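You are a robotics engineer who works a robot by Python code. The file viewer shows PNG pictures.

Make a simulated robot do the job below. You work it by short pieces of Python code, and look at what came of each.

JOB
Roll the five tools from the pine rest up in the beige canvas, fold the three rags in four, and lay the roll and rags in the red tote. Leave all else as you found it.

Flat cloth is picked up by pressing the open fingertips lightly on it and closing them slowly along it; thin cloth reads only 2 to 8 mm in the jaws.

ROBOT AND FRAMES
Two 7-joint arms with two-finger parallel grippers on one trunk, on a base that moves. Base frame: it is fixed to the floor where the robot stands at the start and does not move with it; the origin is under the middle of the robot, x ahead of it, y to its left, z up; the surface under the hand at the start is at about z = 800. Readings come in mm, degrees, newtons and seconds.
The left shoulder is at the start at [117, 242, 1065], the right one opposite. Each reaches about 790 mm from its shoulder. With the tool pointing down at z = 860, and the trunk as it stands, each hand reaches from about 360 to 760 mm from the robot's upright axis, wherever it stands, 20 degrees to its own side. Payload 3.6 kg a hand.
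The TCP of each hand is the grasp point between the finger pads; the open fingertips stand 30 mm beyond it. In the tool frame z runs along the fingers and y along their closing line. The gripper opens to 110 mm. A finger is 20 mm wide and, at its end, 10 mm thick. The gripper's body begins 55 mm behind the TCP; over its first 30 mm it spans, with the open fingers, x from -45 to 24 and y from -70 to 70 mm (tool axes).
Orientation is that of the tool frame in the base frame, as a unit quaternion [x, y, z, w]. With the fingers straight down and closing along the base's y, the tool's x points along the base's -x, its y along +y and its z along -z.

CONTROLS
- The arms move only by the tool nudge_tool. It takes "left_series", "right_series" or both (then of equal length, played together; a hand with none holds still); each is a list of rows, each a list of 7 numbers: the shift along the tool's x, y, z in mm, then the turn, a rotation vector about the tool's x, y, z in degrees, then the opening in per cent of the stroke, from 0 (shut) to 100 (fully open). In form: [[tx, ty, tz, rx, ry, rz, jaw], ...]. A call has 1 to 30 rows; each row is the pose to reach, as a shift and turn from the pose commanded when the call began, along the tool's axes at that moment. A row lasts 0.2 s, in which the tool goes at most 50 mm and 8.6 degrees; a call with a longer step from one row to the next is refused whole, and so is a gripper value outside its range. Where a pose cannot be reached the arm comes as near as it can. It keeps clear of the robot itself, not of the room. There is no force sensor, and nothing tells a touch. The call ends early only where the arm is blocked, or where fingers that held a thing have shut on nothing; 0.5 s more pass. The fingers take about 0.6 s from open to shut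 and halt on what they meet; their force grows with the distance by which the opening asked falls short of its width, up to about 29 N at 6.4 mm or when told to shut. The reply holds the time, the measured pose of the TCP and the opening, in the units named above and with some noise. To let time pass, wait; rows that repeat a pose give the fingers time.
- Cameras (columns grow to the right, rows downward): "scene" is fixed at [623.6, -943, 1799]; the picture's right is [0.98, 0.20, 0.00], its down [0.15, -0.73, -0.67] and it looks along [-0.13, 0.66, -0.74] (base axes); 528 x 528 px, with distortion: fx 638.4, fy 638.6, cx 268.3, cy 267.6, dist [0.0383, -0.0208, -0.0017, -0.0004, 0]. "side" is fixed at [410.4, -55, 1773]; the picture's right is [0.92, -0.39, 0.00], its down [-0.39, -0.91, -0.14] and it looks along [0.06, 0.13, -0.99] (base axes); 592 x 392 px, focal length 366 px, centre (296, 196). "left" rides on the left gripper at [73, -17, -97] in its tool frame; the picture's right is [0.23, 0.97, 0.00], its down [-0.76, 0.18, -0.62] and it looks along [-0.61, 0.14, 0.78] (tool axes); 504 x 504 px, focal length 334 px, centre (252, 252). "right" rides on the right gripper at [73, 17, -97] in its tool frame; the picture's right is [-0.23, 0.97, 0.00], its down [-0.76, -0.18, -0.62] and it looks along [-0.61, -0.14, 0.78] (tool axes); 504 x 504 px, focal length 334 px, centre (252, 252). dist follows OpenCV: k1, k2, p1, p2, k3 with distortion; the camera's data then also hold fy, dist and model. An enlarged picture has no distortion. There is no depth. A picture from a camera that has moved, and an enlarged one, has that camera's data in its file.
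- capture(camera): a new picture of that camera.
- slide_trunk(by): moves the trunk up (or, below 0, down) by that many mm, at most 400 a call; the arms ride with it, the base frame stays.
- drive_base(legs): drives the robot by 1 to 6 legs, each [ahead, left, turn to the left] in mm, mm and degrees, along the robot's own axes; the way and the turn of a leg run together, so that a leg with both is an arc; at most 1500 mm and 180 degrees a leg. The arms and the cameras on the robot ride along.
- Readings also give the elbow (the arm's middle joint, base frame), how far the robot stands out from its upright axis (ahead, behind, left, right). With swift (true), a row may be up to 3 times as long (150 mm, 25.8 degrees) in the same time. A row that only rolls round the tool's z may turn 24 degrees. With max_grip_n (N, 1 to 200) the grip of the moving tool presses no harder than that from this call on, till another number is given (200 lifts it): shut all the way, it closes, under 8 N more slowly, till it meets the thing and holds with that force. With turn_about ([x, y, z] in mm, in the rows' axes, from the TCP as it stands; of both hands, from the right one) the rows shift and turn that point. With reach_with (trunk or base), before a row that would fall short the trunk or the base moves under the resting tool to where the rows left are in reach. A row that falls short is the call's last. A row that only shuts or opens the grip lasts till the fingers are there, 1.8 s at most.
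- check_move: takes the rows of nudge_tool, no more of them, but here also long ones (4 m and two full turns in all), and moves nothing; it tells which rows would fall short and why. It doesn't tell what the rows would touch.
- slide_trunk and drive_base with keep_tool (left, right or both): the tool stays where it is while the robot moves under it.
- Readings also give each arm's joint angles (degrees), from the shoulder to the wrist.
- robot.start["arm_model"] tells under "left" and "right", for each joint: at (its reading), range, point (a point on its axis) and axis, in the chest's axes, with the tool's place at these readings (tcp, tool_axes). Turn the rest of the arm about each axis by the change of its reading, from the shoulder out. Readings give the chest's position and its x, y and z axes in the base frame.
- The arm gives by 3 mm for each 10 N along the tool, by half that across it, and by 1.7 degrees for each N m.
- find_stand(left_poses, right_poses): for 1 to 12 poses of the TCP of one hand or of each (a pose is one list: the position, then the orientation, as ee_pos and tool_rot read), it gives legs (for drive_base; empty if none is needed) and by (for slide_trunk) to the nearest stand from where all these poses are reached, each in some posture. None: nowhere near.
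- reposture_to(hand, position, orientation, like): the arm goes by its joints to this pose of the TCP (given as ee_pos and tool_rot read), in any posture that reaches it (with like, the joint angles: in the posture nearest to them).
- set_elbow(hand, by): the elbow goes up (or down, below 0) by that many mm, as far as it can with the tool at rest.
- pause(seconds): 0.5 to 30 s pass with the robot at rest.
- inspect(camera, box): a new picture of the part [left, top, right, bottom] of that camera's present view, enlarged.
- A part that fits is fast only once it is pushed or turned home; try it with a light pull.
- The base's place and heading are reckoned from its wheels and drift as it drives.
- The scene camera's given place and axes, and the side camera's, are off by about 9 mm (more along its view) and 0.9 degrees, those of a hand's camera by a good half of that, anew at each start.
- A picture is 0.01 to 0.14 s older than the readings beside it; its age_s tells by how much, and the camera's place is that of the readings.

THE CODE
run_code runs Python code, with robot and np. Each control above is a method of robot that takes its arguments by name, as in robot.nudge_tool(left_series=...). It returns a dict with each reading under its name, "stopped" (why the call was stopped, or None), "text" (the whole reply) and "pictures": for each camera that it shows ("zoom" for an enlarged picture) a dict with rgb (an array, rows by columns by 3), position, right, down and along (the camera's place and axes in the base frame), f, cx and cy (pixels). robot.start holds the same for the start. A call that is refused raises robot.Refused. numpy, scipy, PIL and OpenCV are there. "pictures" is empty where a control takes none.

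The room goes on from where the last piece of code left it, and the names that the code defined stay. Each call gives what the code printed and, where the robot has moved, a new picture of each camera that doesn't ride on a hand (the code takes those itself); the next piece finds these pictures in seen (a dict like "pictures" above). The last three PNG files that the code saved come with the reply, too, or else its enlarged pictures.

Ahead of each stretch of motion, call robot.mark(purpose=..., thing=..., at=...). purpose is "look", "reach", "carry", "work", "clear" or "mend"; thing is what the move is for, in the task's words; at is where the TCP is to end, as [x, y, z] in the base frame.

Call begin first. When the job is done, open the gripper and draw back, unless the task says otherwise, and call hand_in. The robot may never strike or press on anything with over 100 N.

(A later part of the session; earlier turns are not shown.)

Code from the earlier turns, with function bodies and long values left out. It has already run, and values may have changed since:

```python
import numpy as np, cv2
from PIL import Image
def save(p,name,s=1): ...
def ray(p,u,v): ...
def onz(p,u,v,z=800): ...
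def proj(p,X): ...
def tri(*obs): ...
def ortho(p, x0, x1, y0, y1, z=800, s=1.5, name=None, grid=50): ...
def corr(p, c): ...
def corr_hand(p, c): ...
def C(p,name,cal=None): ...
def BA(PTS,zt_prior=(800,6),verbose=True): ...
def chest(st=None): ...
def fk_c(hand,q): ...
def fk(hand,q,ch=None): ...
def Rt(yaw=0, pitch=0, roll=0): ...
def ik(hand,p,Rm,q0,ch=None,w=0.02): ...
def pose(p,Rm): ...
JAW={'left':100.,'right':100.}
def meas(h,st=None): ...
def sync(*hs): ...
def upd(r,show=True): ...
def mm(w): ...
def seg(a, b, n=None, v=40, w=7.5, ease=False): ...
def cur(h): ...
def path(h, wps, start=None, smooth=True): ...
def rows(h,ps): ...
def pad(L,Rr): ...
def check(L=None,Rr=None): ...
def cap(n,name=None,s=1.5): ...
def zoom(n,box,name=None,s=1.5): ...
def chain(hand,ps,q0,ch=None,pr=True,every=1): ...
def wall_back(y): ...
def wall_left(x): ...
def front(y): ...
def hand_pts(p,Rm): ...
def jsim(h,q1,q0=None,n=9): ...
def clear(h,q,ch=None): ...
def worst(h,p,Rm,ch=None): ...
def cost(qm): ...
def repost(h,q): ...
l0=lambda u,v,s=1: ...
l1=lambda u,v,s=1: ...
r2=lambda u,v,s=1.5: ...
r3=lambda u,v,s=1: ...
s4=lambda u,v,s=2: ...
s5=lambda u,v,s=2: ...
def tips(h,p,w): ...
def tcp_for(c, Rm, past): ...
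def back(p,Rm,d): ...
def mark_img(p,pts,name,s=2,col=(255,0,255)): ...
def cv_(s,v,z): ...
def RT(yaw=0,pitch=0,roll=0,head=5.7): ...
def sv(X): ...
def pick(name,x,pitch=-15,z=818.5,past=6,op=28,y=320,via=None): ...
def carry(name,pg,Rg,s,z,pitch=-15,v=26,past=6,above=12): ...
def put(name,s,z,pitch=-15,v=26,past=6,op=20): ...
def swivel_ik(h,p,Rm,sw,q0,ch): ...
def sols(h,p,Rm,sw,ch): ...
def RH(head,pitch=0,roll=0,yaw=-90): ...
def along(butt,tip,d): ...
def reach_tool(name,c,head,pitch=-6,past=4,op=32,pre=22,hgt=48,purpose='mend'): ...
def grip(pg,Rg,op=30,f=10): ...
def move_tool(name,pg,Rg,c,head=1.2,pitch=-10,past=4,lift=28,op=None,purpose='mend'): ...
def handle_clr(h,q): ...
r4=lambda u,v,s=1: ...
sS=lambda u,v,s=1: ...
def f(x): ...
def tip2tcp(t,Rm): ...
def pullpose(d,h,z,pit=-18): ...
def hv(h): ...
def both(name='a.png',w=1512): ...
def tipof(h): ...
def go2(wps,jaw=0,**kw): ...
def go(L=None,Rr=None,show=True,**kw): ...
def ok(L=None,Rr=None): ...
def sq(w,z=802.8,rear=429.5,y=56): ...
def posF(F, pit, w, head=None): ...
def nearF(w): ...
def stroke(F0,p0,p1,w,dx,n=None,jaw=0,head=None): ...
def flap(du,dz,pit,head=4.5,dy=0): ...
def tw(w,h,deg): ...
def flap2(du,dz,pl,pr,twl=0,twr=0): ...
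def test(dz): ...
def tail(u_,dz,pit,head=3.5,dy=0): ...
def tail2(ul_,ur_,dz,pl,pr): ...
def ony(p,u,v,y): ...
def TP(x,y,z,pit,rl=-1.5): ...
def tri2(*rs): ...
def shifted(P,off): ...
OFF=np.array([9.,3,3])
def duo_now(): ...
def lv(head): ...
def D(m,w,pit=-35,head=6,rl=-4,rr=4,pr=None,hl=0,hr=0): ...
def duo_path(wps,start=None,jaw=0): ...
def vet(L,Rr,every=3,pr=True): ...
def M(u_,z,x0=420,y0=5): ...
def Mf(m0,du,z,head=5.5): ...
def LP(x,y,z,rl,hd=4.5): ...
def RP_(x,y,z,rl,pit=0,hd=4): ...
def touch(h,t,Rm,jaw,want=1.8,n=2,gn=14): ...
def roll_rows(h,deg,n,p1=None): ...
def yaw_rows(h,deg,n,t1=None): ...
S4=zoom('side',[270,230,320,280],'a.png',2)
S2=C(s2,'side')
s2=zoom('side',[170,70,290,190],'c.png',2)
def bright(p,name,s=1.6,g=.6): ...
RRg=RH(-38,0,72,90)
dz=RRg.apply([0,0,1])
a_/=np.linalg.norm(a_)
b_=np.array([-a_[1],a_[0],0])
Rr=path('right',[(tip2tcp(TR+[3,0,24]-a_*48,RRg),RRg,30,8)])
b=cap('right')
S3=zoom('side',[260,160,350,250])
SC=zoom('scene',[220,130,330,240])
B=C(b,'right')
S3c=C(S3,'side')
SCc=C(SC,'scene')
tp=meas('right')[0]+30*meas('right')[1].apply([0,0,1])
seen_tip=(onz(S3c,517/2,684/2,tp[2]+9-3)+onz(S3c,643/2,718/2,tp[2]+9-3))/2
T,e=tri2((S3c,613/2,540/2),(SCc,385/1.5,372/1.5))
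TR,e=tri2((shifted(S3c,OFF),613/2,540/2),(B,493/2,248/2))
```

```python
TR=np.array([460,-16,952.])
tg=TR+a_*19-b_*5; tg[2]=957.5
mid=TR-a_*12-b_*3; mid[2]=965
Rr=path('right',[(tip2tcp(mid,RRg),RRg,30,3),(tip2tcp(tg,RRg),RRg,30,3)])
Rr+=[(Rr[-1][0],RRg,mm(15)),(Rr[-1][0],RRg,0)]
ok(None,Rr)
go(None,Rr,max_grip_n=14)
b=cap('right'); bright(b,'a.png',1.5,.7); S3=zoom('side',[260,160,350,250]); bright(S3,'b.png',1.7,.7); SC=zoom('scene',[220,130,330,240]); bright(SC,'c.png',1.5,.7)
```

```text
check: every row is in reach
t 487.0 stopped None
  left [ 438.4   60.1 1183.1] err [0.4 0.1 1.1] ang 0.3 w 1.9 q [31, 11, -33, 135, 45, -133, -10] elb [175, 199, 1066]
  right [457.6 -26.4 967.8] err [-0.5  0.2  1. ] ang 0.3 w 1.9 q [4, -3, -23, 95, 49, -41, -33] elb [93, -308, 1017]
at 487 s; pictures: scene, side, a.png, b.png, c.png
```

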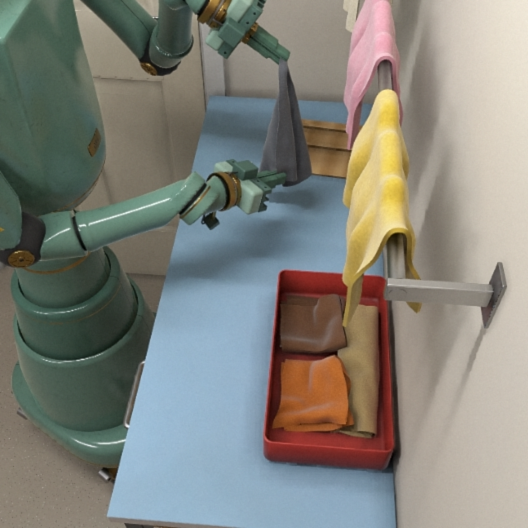

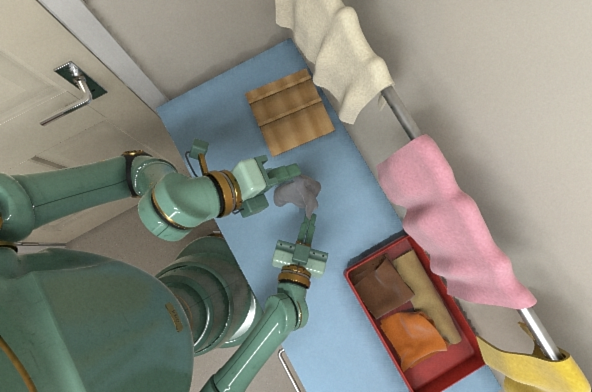

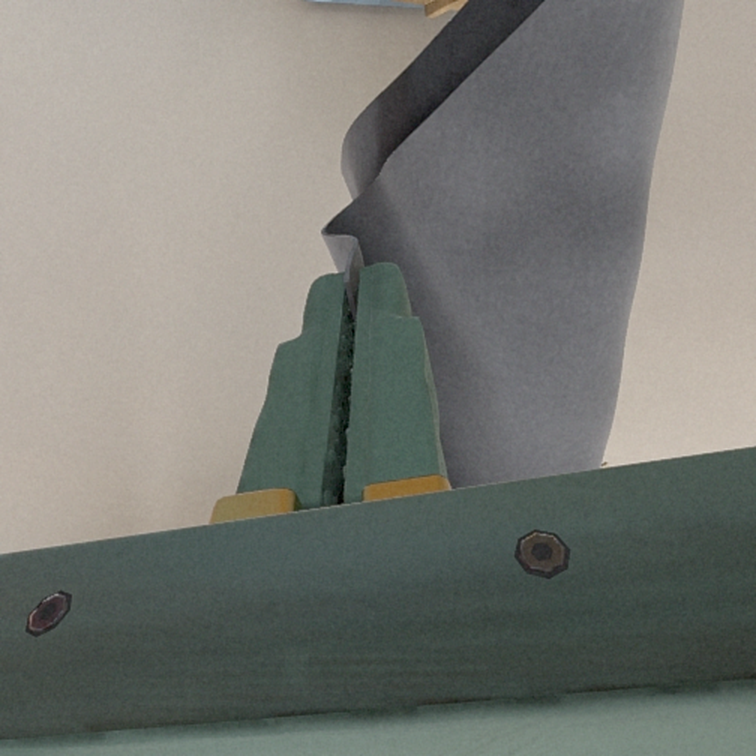

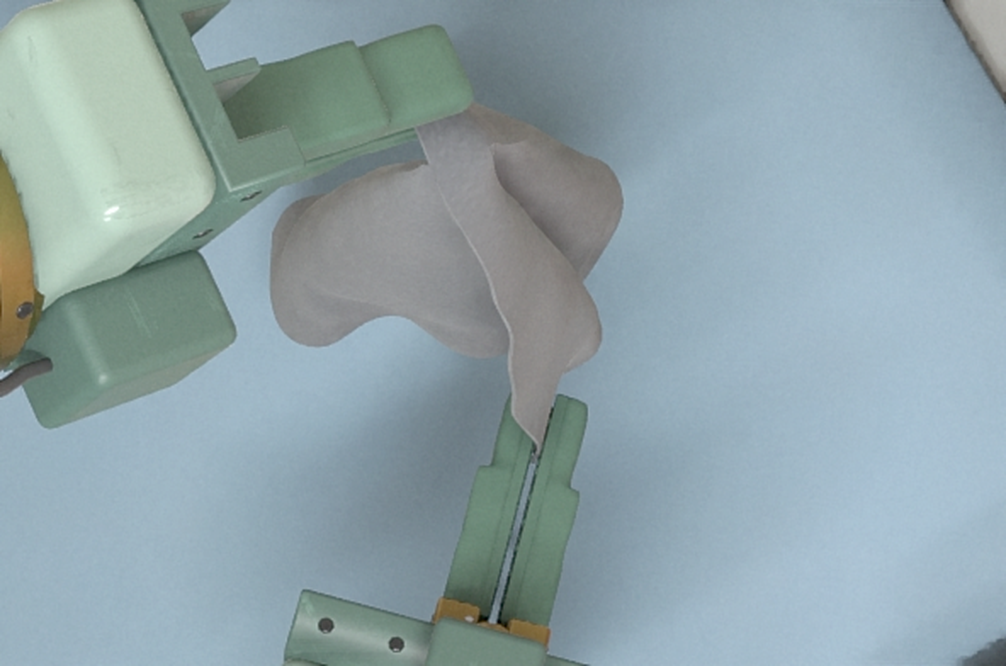

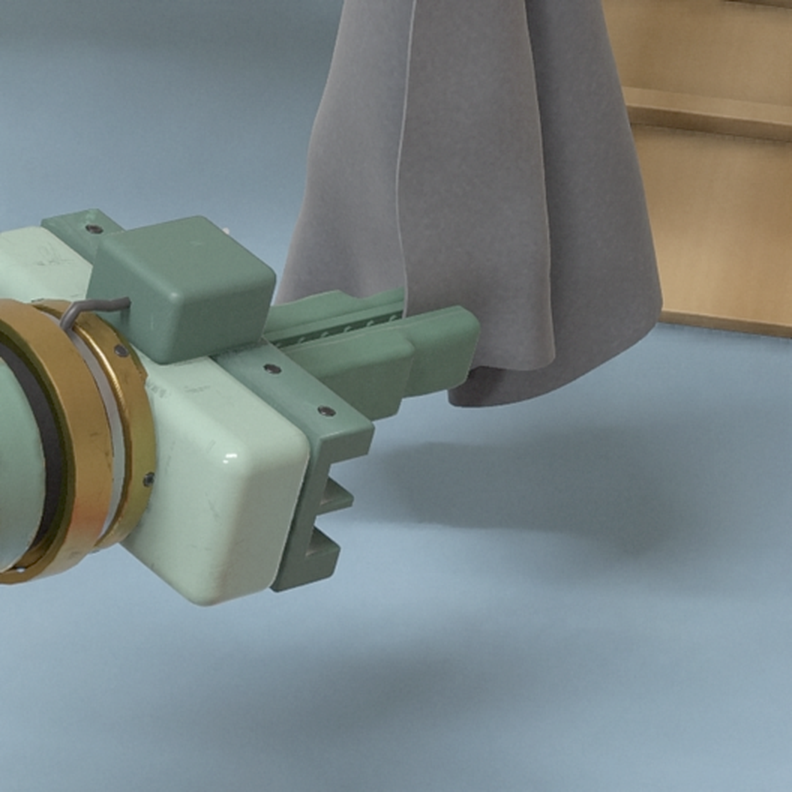

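```python
JAW['right']=0
print(np.linalg.norm(duo_now()['v']))
L,Rr=duo_path([(D([405,5,1068],220,-42),12)])
vet(L,Rr,every=4)
robot.mark(purpose='work',thing='gray rag',at=[float(v) for v in Rr[-1][0]])
go(L,Rr,max_grip_n=14)
robot.pause(seconds=0.8)
A,B=both('a.png'); S3=zoom('side',[220,150,370,290]); bright(S3,'b.png',2,.7); SC=zoom('scene',[140,60,360,280]); bright(SC,'c.png',1.5,.7)
```

```text
221.04009423497203
[432, 67, 1180] e0.0 [30, 11, -32, 136, 47, -134, -10] elb [169, 200, 1062] wr [279, 61, 1292]
[410, 97, 1158] e0.0 [24, 13, -25, 140, 53, -137, -10] elb [139, 212, 1050] wr [265, 92, 1281]
[388, 115, 1118] e0.0 [16, 18, -23, 142, 52, -131, -11] elb [98, 236, 1041] wr [253, 111, 1251]
[373, 114, 1090] e0.0 [12, 20, -24, 142, 50, -128, -10] elb [75, 240, 1037] wr [246, 110, 1231]
handle 108 max|q6| 137 max q4 142
[454, -36, 973] e0.0 [3, -4, -22, 99, 44, -47, -30] elb [88, -308, 1017] wr [344, -174, 1043]
[439, -76, 1008] e0.0 [3, -4, -23, 115, 32, -76, -22] elb [87, -307, 1016] wr [327, -182, 1120]
[421, -101, 1060] e0.0 [7, -8, -28, 125, 26, -107, -22] elb [104, -280, 1022] wr [303, -162, 1196]
[406, -105, 1093] e0.0 [10, -13, -35, 127, 18, -125, -24] elb [114, -251, 1031] wr [280, -128, 1234]
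right max|q6| 125 max q4 127
check: every row is in reach
t 490.1 stopped None
  left [ 373.3  113.9 1091.2] err [-0.1  0.1  1. ] ang 0.7 w 1.9 q [12, 19, -23, 142, 51, -128, -10] elb [75, 238, 1037]
  right [ 404.8 -105.6 1094.6] err [-0.9 -0.6  1.4] ang 0.4 w 1.9 q [16, -6, -40, 128, 28, -132, -11] elb [147, -284, 1031]
at 492 s; pictures: scene, side, a.png, b.png, c.png
```

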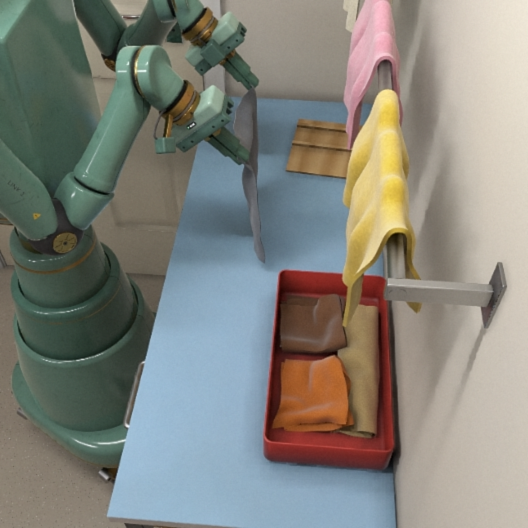

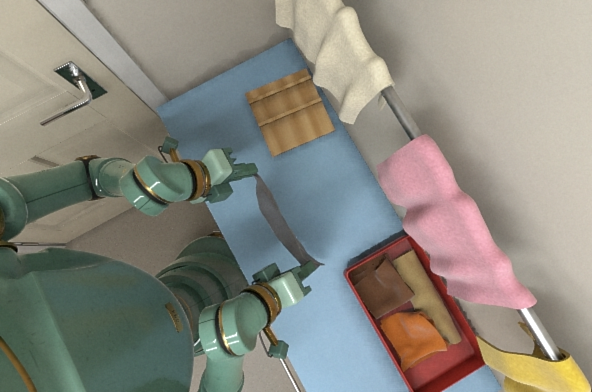

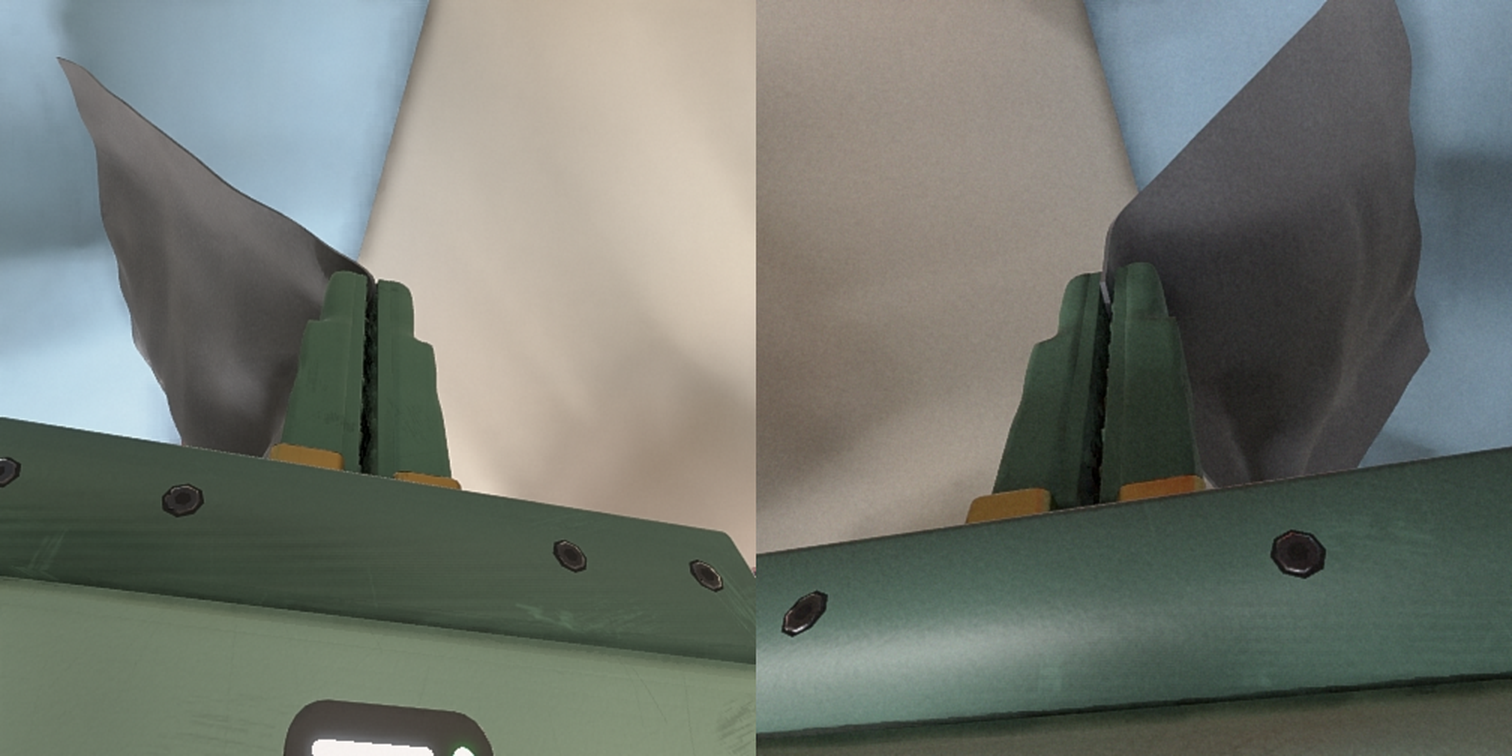

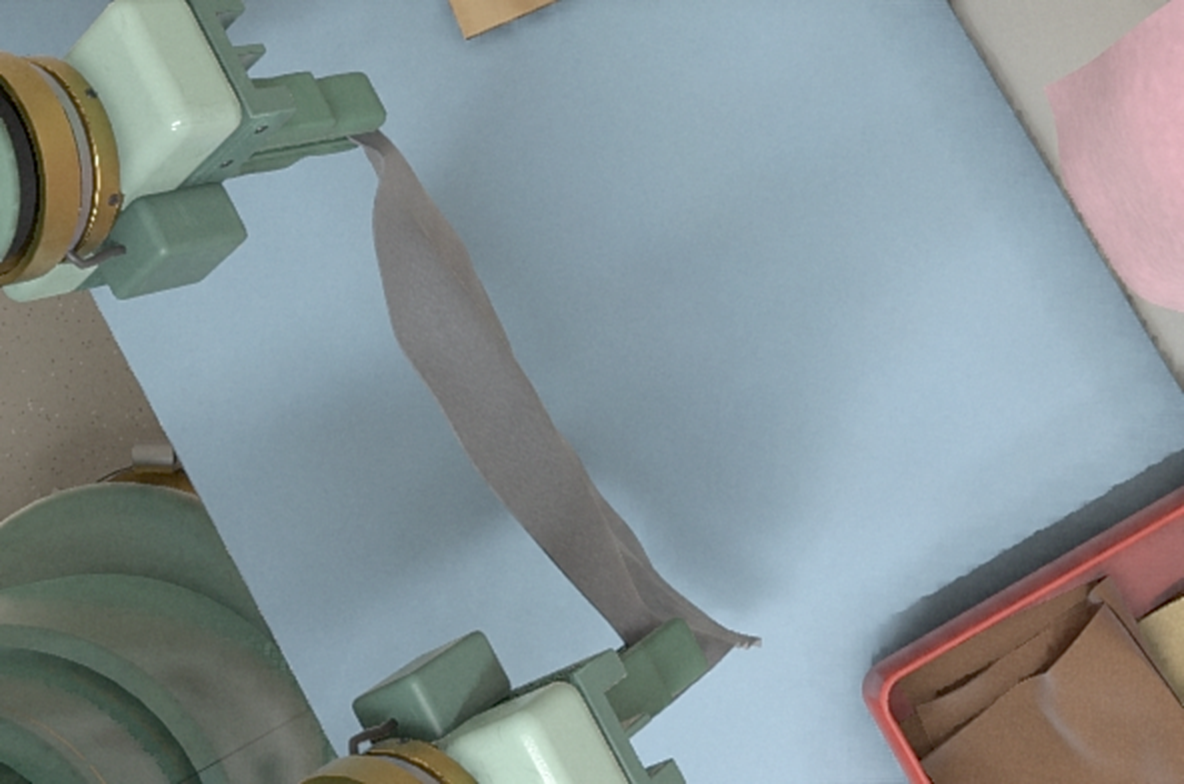

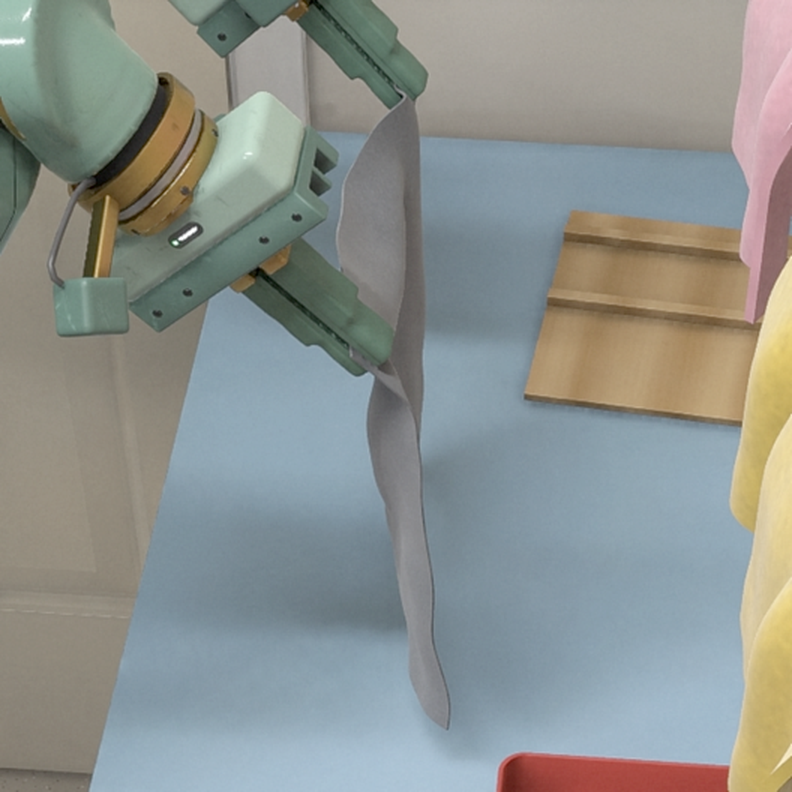

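```python
print(tri2((C(S3,'side'),760/2,641/2),(C(SC,'scene'),447/1.5,729/1.5)))
print(tri2((C(A,'left'),57/1.5,57/1.5),(shifted(C(B,'right'),-OFF),673/1.5,350/1.5)))
wps=[(D(M(380,1040),221,-40),2),(D(M(392,1022),221,-40),1),(D(M(440,1004),222,-40),2),(D(M(500,968),222,-40),3),(D(M(550,922),222,-40),3),(D(M(572,890),222,-40),2)]
L,Rr=duo_path(wps)
vet(L,Rr,every=4)
```

```text
(array([ 458.3, -131.3,  839.1]), [1.6, 1.6])
(array([381.5, 101. , 828. ]), [1.1, 1.1])
[361, 112, 1077] e1.3 [9, 22, -25, 142, 48, -125, -10] elb [61, 248, 1037] wr [238, 109, 1219]
[408, 117, 1026] e0.0 [12, 25, -29, 128, 40, -106, -17] elb [72, 265, 1046] wr [286, 114, 1172]
[485, 125, 976] e0.0 [21, 23, -32, 106, 35, -88, -25] elb [116, 259, 1056] wr [363, 123, 1121]
[540, 131, 913] e0.0 [28, 19, -37, 84, 28, -69, -33] elb [151, 241, 1065] wr [418, 128, 1058]
handle 83 max|q6| 125 max q4 142
[394, -107, 1080] e0.0 [13, -4, -41, 128, 27, -130, -10] elb [136, -295, 1026] wr [271, -130, 1223]
[441, -104, 1029] e0.0 [19, 3, -41, 116, 27, -114, -11] elb [169, -328, 1033] wr [320, -127, 1175]
[518, -96, 979] e0.0 [29, 5, -43, 94, 24, -93, -16] elb [218, -335, 1055] wr [397, -119, 1124]
[573, -90, 916] e0.0 [36, 3, -47, 70, 19, -72, -20] elb [250, -319, 1077] wr [452, -113, 1061]
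right max|q6| 130 max q4 128
check: every row is in reach
at 492 s; pictures: scene, side
```

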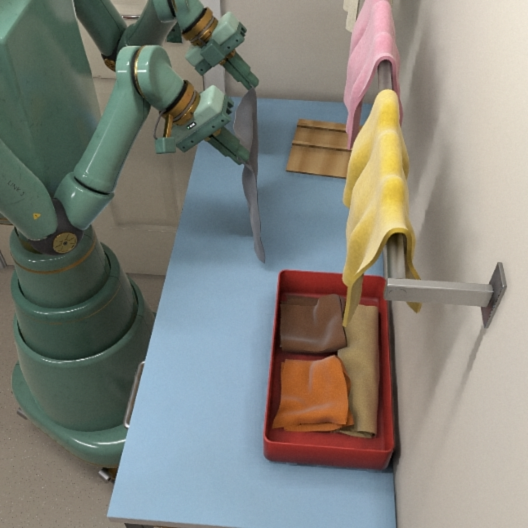

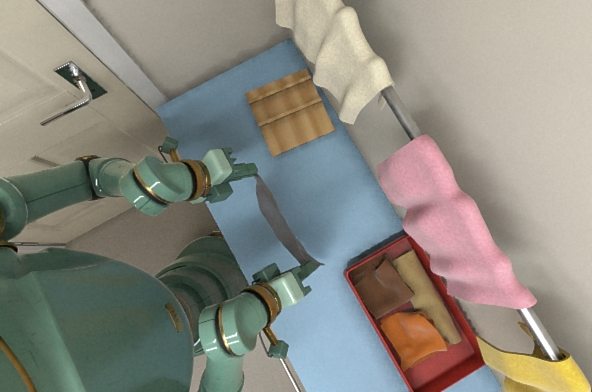

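```python
wps=[(D(M(382,1042),221,-40),2),(D(M(396,1024),221,-40),1),(D(M(450,1010),222,-40),2),(D(M(515,976)+[0,2,0],222,-40),3),(D(M(575,925)+[0,4,0],222,-40),3),(D(M(612,880)+[0,5,0],222,-40),3)]
L,Rr=duo_path(wps)
ok(L,Rr)
robot.mark(purpose='work',thing='gray rag',at=[float(v) for v in Rr[-1][0]])
go(L,Rr,max_grip_n=14)
A,B=both('a.png'); S3=zoom('side',[230,130,410,290]); bright(S3,'b.png',2,.7); SC=zoom('scene',[170,110,390,330]); bright(SC,'c.png',1.5,.7)
```

```text
check: every row is in reach
t 495.2 stopped None
  left [579.3 139.6 903.7] err [-0.7 -0.4  0.8] ang 0.3 w 1.9 q [34, 16, -37, 70, 29, -61, -39] elb [184, 227, 1080]
  right [610.9 -80.3 906.8] err [-1.6  0.6  0.9] ang 0.2 w 1.9 q [43, -1, -48, 54, 18, -62, -24] elb [275, -290, 1103]
at 495 s; pictures: scene, side, a.png, b.png, c.png
```

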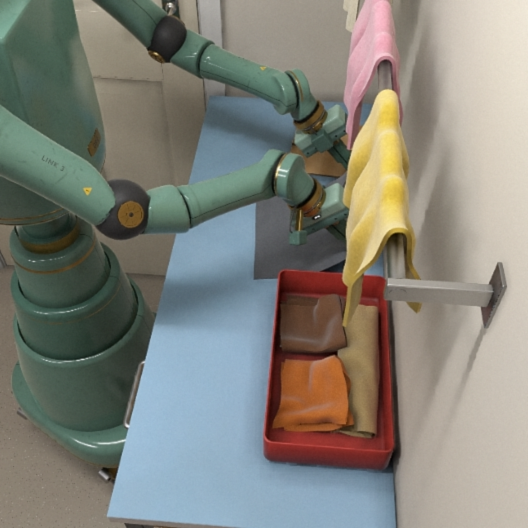

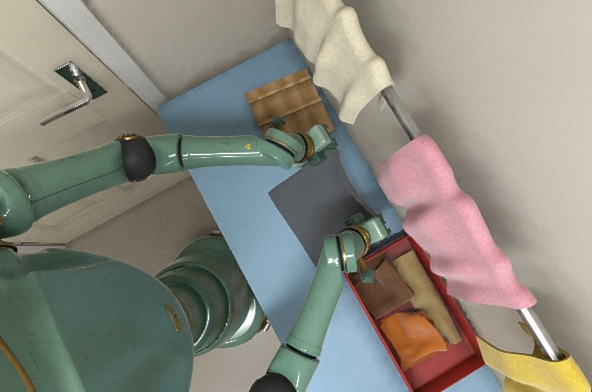

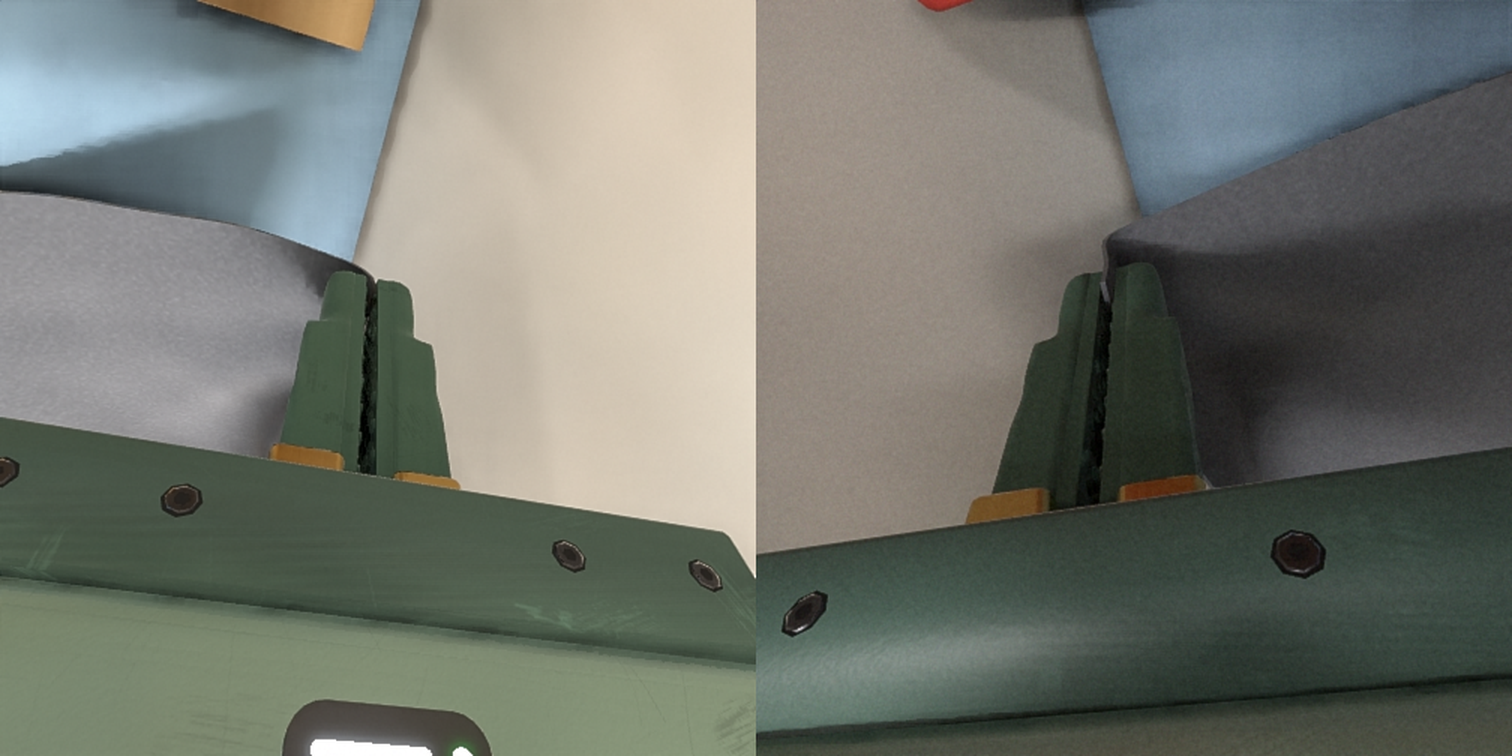

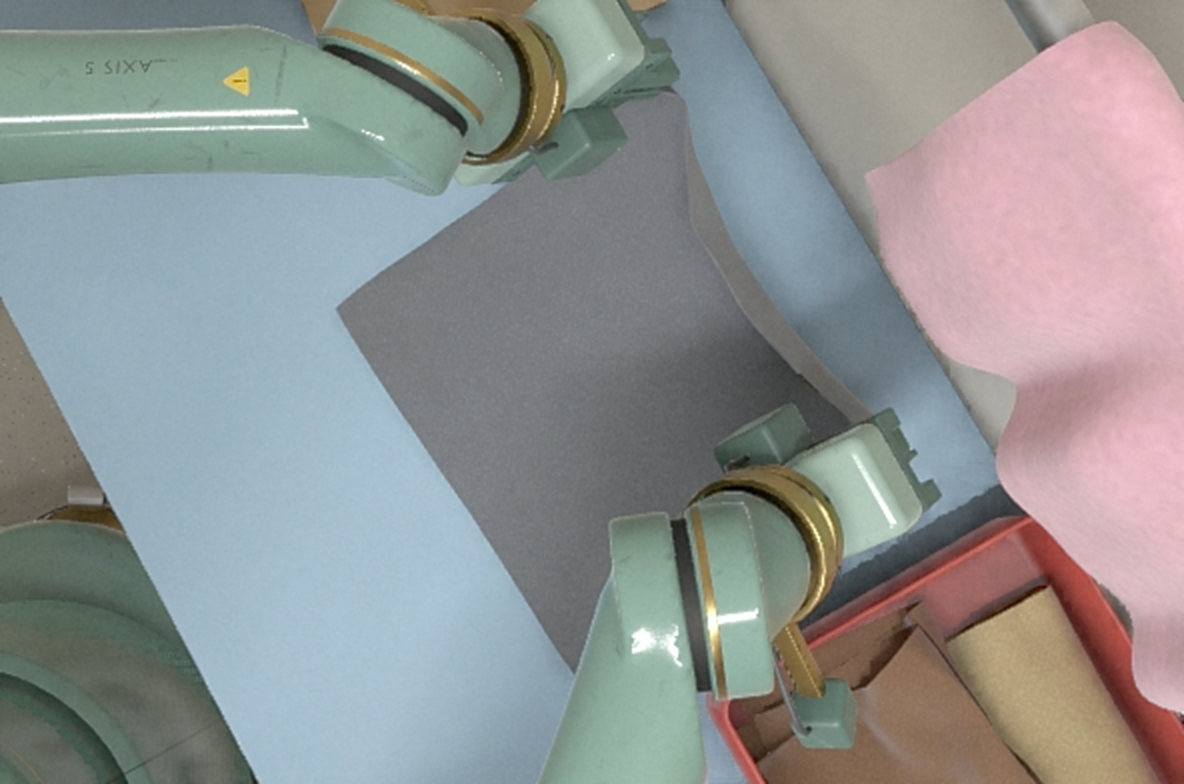

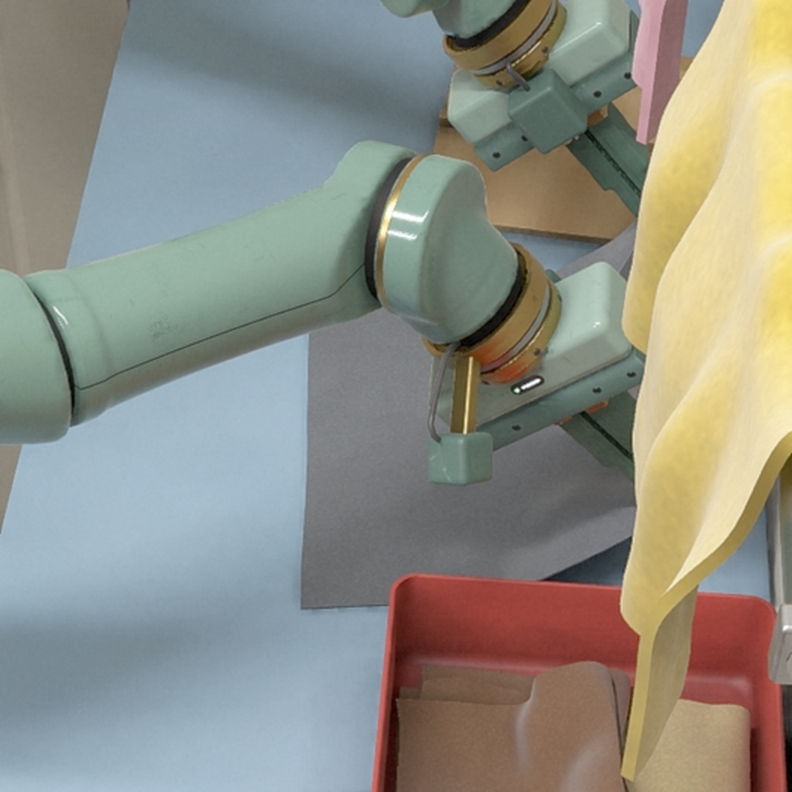

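```python
S3c=C(S3,'side');SCc=C(SC,'scene')
hl=onz(S3c,336/2,310/2,801); hr=onz(SCc,301/1.5,608/1.5,801); hx=onz(S3c,572/2,670/2,801)
print(hl,hr,hx,np.linalg.norm(hl-hr)); v=hl-hr; print(np.degrees(np.arctan2(-v[0],v[1])))
print(onz(SCc,388/1.5,606/1.5,801),onz(S3c,430/2,232/2,801),onz(S3c,500/2,186/2,803))
```

```text
[394.8 101.6 801. ] [ 437.6 -145.5  801. ] [ 437.4 -129.9  801. ] 250.8078413097475
9.821047379442692
[ 485.  -134.9  801. ] [459.8 121.8 801. ] [505.9 130.3 803. ]
at 495 s; pictures: none, as the robot has not moved
```

```python
i1=ortho(C(S4 if False else s2,'side') if False else S2,470,570,-210,-110,z=872,s=7,grid=10) if False else None
sc=zoom('scene',[255,250,325,320]); i2=ortho(C(sc,'scene'),470,570,-210,-110,z=872,s=7,grid=10,name='a.png')
i3=ortho(C(sc,'scene'),440,570,-210,-110,z=800,s=6,grid=10,name='b.png')
```

```text
at 495 s; pictures: a.png, b.png
```

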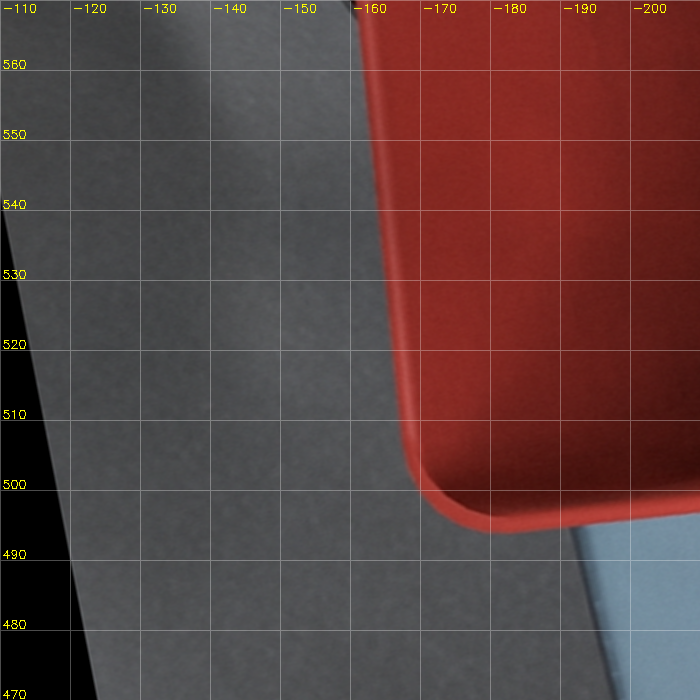

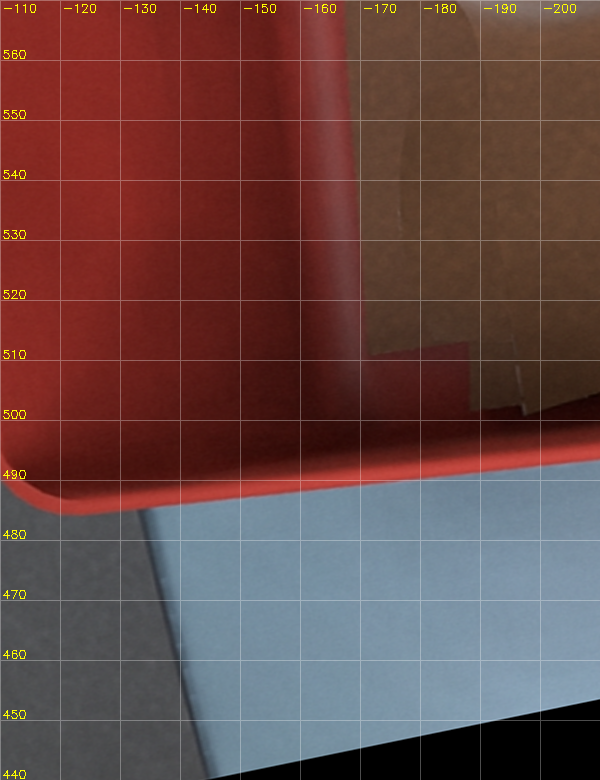

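```python
hd=9.8
m0=((hl+hr)/2+18*hv(hd)+1*lv(hd))[:2]; print(m0)
L,Rr=duo_path([(D(Mf(m0,150,892,hd)+[0,6,0],224,-42,8),2),(D(Mf(m0,102,897,hd)+[0,2,0],226,-45,10),2),(D(Mf(m0,54,878,hd),228,-45,11),3),(D(Mf(m0,19,845,hd),228,-45,11),3),(D(Mf(m0,3,820,hd),228,-45,11),2)])
vet(L,Rr,every=4)
robot.mark(purpose='work',thing='gray rag',at=[float(v) for v in Rr[-1][0]])
print([np.round(p+30*Rm.apply([0,0,1])) for p,Rm,j in Rr])
```

```text
[433.7 -17.9]
[563, 132, 909] e0.0 [31, 16, -36, 77, 26, -64, -35] elb [167, 227, 1070] wr [438, 126, 1052]
[477, 107, 912] e0.0 [14, 18, -35, 98, 13, -72, -22] elb [88, 228, 1036] wr [343, 92, 1046]
[421, 97, 877] e0.0 [5, 19, -37, 102, 4, -69, -17] elb [39, 228, 1028] wr [287, 80, 1011]
[394, 92, 841] e0.0 [2, 19, -39, 99, -4, -63, -14] elb [19, 227, 1026] wr [260, 76, 975]
handle 114 max|q6| 73 max q4 102
[599, -90, 912] e0.0 [40, 2, -47, 61, 19, -64, -24] elb [265, -309, 1091] wr [477, -115, 1055]
[527, -116, 915] e0.0 [27, 12, -48, 87, 15, -70, -20] elb [208, -369, 1051] wr [397, -149, 1049]
[474, -127, 880] e0.0 [19, 15, -50, 92, 8, -68, -17] elb [168, -391, 1037] wr [344, -162, 1014]
[447, -132, 844] e0.0 [15, 16, -52, 90, 1, -62, -14] elb [148, -396, 1031] wr [317, -167, 978]
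right max|q6| 70 max q4 92
check: every row is in reach
[array([619., -86., 889.]), array([604., -94., 894.]), array([ 584., -101.,  897.]), array([ 564., -106.,  898.]), array([ 548., -110.,  894.]), array([ 533., -114.,  887.]), array([ 519., -117.,  880.]), array([ 506., -120.,  870.]), array([ 495., -122.,  859.]), array([ 484., -123.,  848.]), array([ 475., -125.,  836.]), array([ 467., -126.,  823.])]
at 495 s; pictures: scene, side
```

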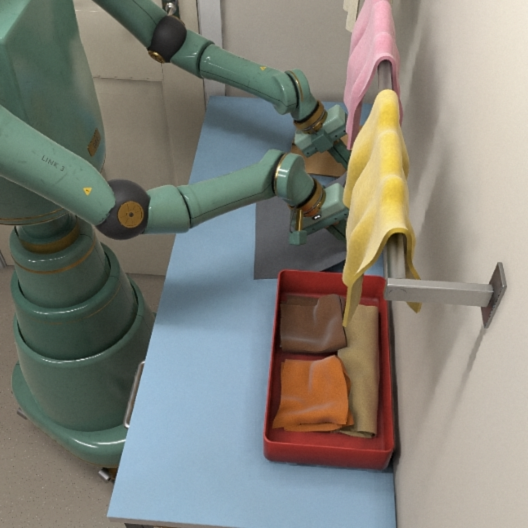

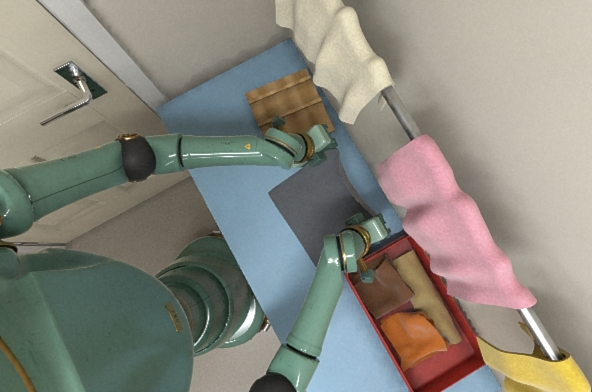

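```python
go(L,Rr,max_grip_n=14)
A,B=both('a.png'); S3=zoom('side',[230,150,390,300]); bright(S3,'b.png',2,.7); SC=zoom('scene',[170,130,370,330]); bright(SC,'c.png',1.5,.7)
```

```text
t 498.0 stopped None
  left [392.8  91.3 841.5] err [-1.  -0.6  0.3] ang 0.5 w 1.9 q [1, 20, -39, 99, -3, -63, -14] elb [18, 229, 1027]
  right [ 446.  -132.1  845. ] err [-0.9 -0.3  0.8] ang 0.2 w 1.9 q [15, 16, -53, 90, 1, -63, -13] elb [149, -399, 1031]
at 498 s; pictures: scene, side, a.png, b.png, c.png
```

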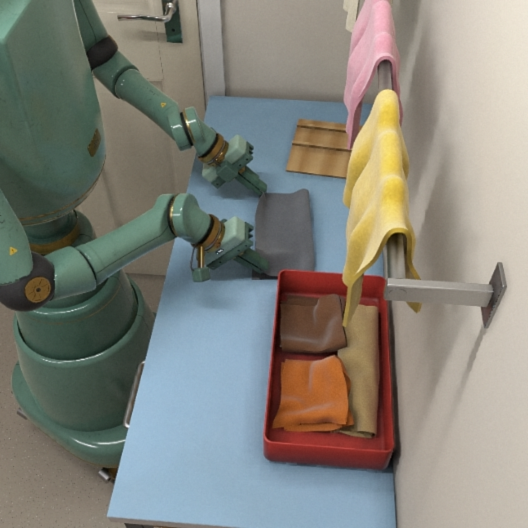

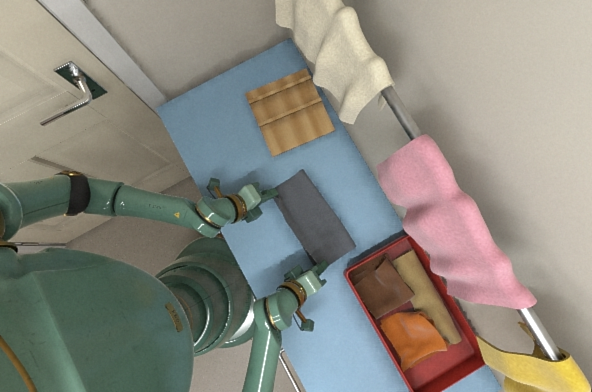

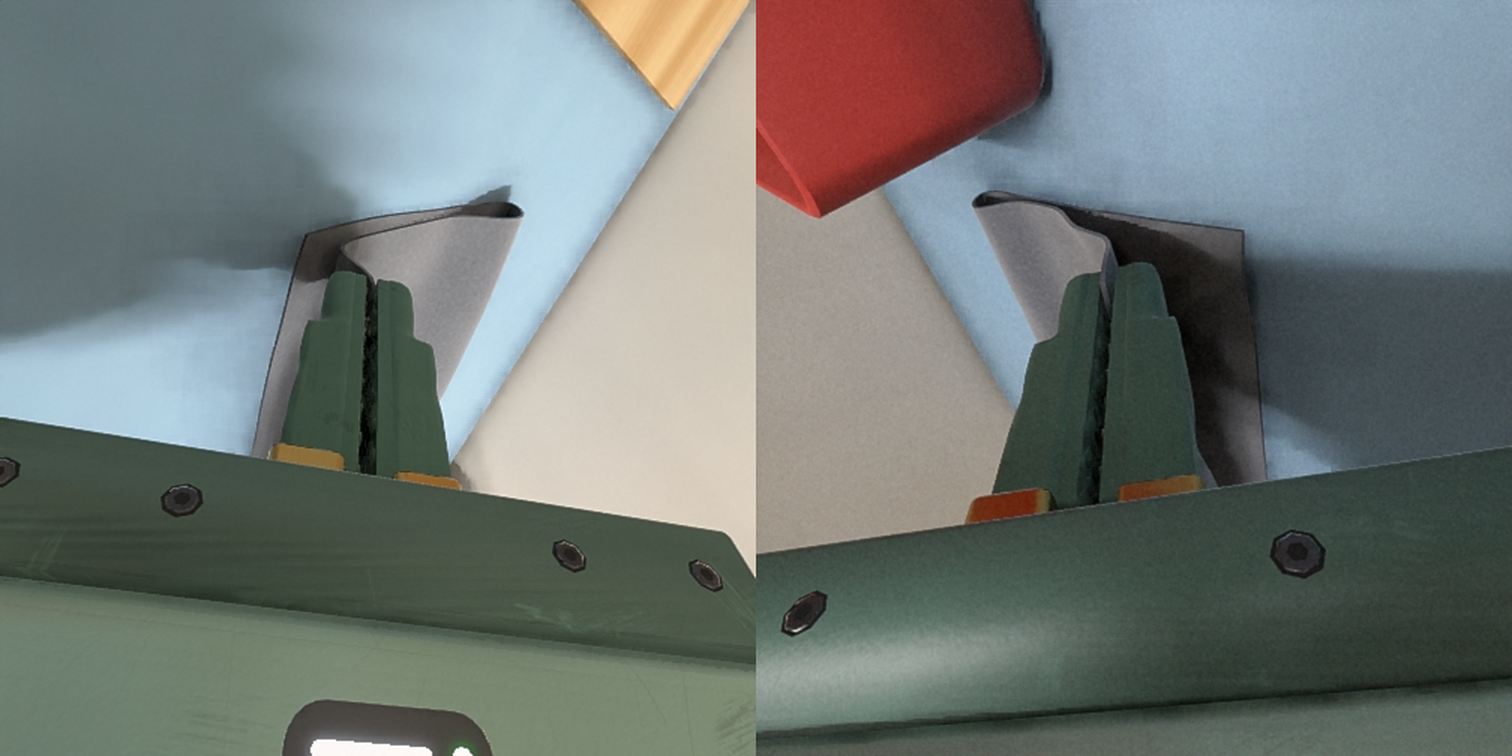

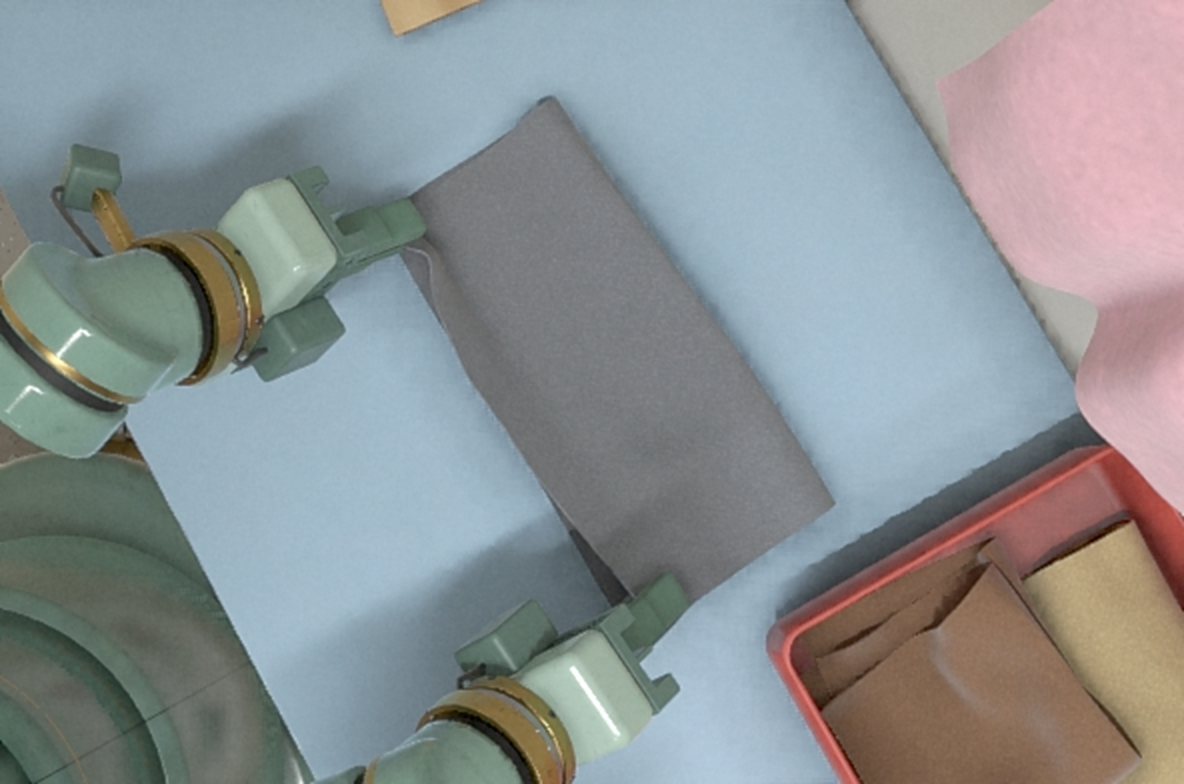

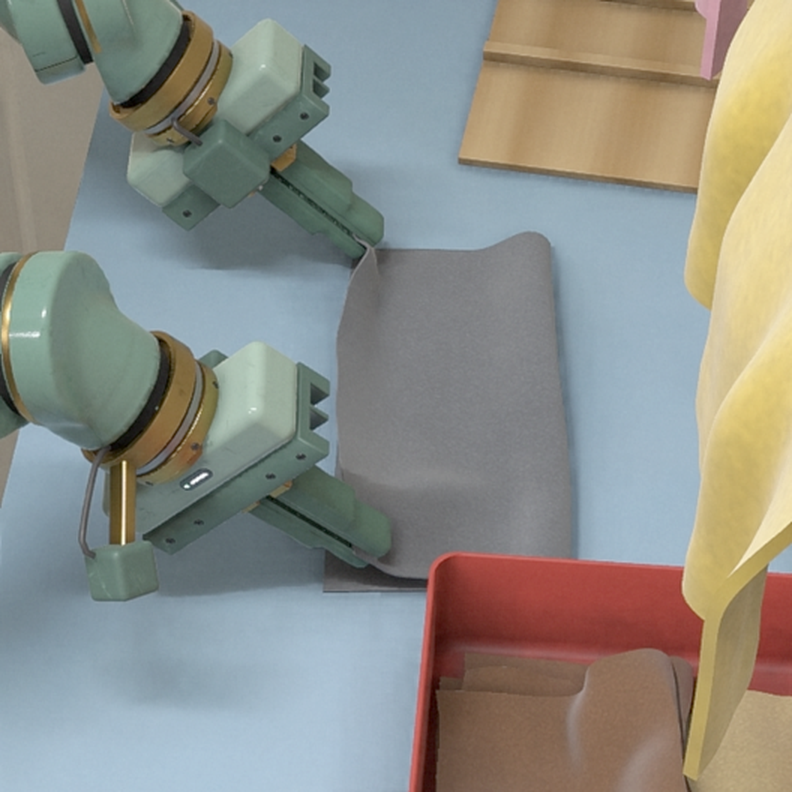

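```python
L,Rr=duo_path([(D(Mf(m0,3,813,hd),229,-45,10.3),1),(D(Mf(m0,3,814,hd),229,-45,10.3),2,13),(D(Mf(m0,-27,823,hd),229,-44,10.3),3,15),(D(Mf(m0,-42,862,hd),236,-38,9),2,22)])
ok(L,Rr)
robot.mark(purpose='clear',thing='gray rag',at=[float(v) for v in Rr[-1][0]])
go(L,Rr,max_grip_n=14)
A,B=both('a.png'); S3=zoom('side',[230,150,390,300]); SC=zoom('scene',[200,160,350,310]); bright(SC,'b.png',1.5,.7)
o=ortho(C(S3,'side'),370,590,-190,150,z=804,s=3.2,grid=20); Image.fromarray((255*(o/255.)**.7).astype(np.uint8)).save('c.png')
```

```text
check: every row is in reach
t 500.2 stopped None
  left [354.7  89.4 886.9] err [-0.7 -0.8  1.3] ang 0.3 w 21.8 q [-3, 22, -36, 115, 12, -79, -19] elb [-4, 242, 1031]
  right [ 400.7 -143.1  889.7] err [-1.1  0.   1.1] ang 0.2 w 22.1 q [9, 17, -48, 108, 14, -83, -15] elb [120, -408, 1026]
at 500 s; pictures: scene, side, a.png, b.png, c.png
```

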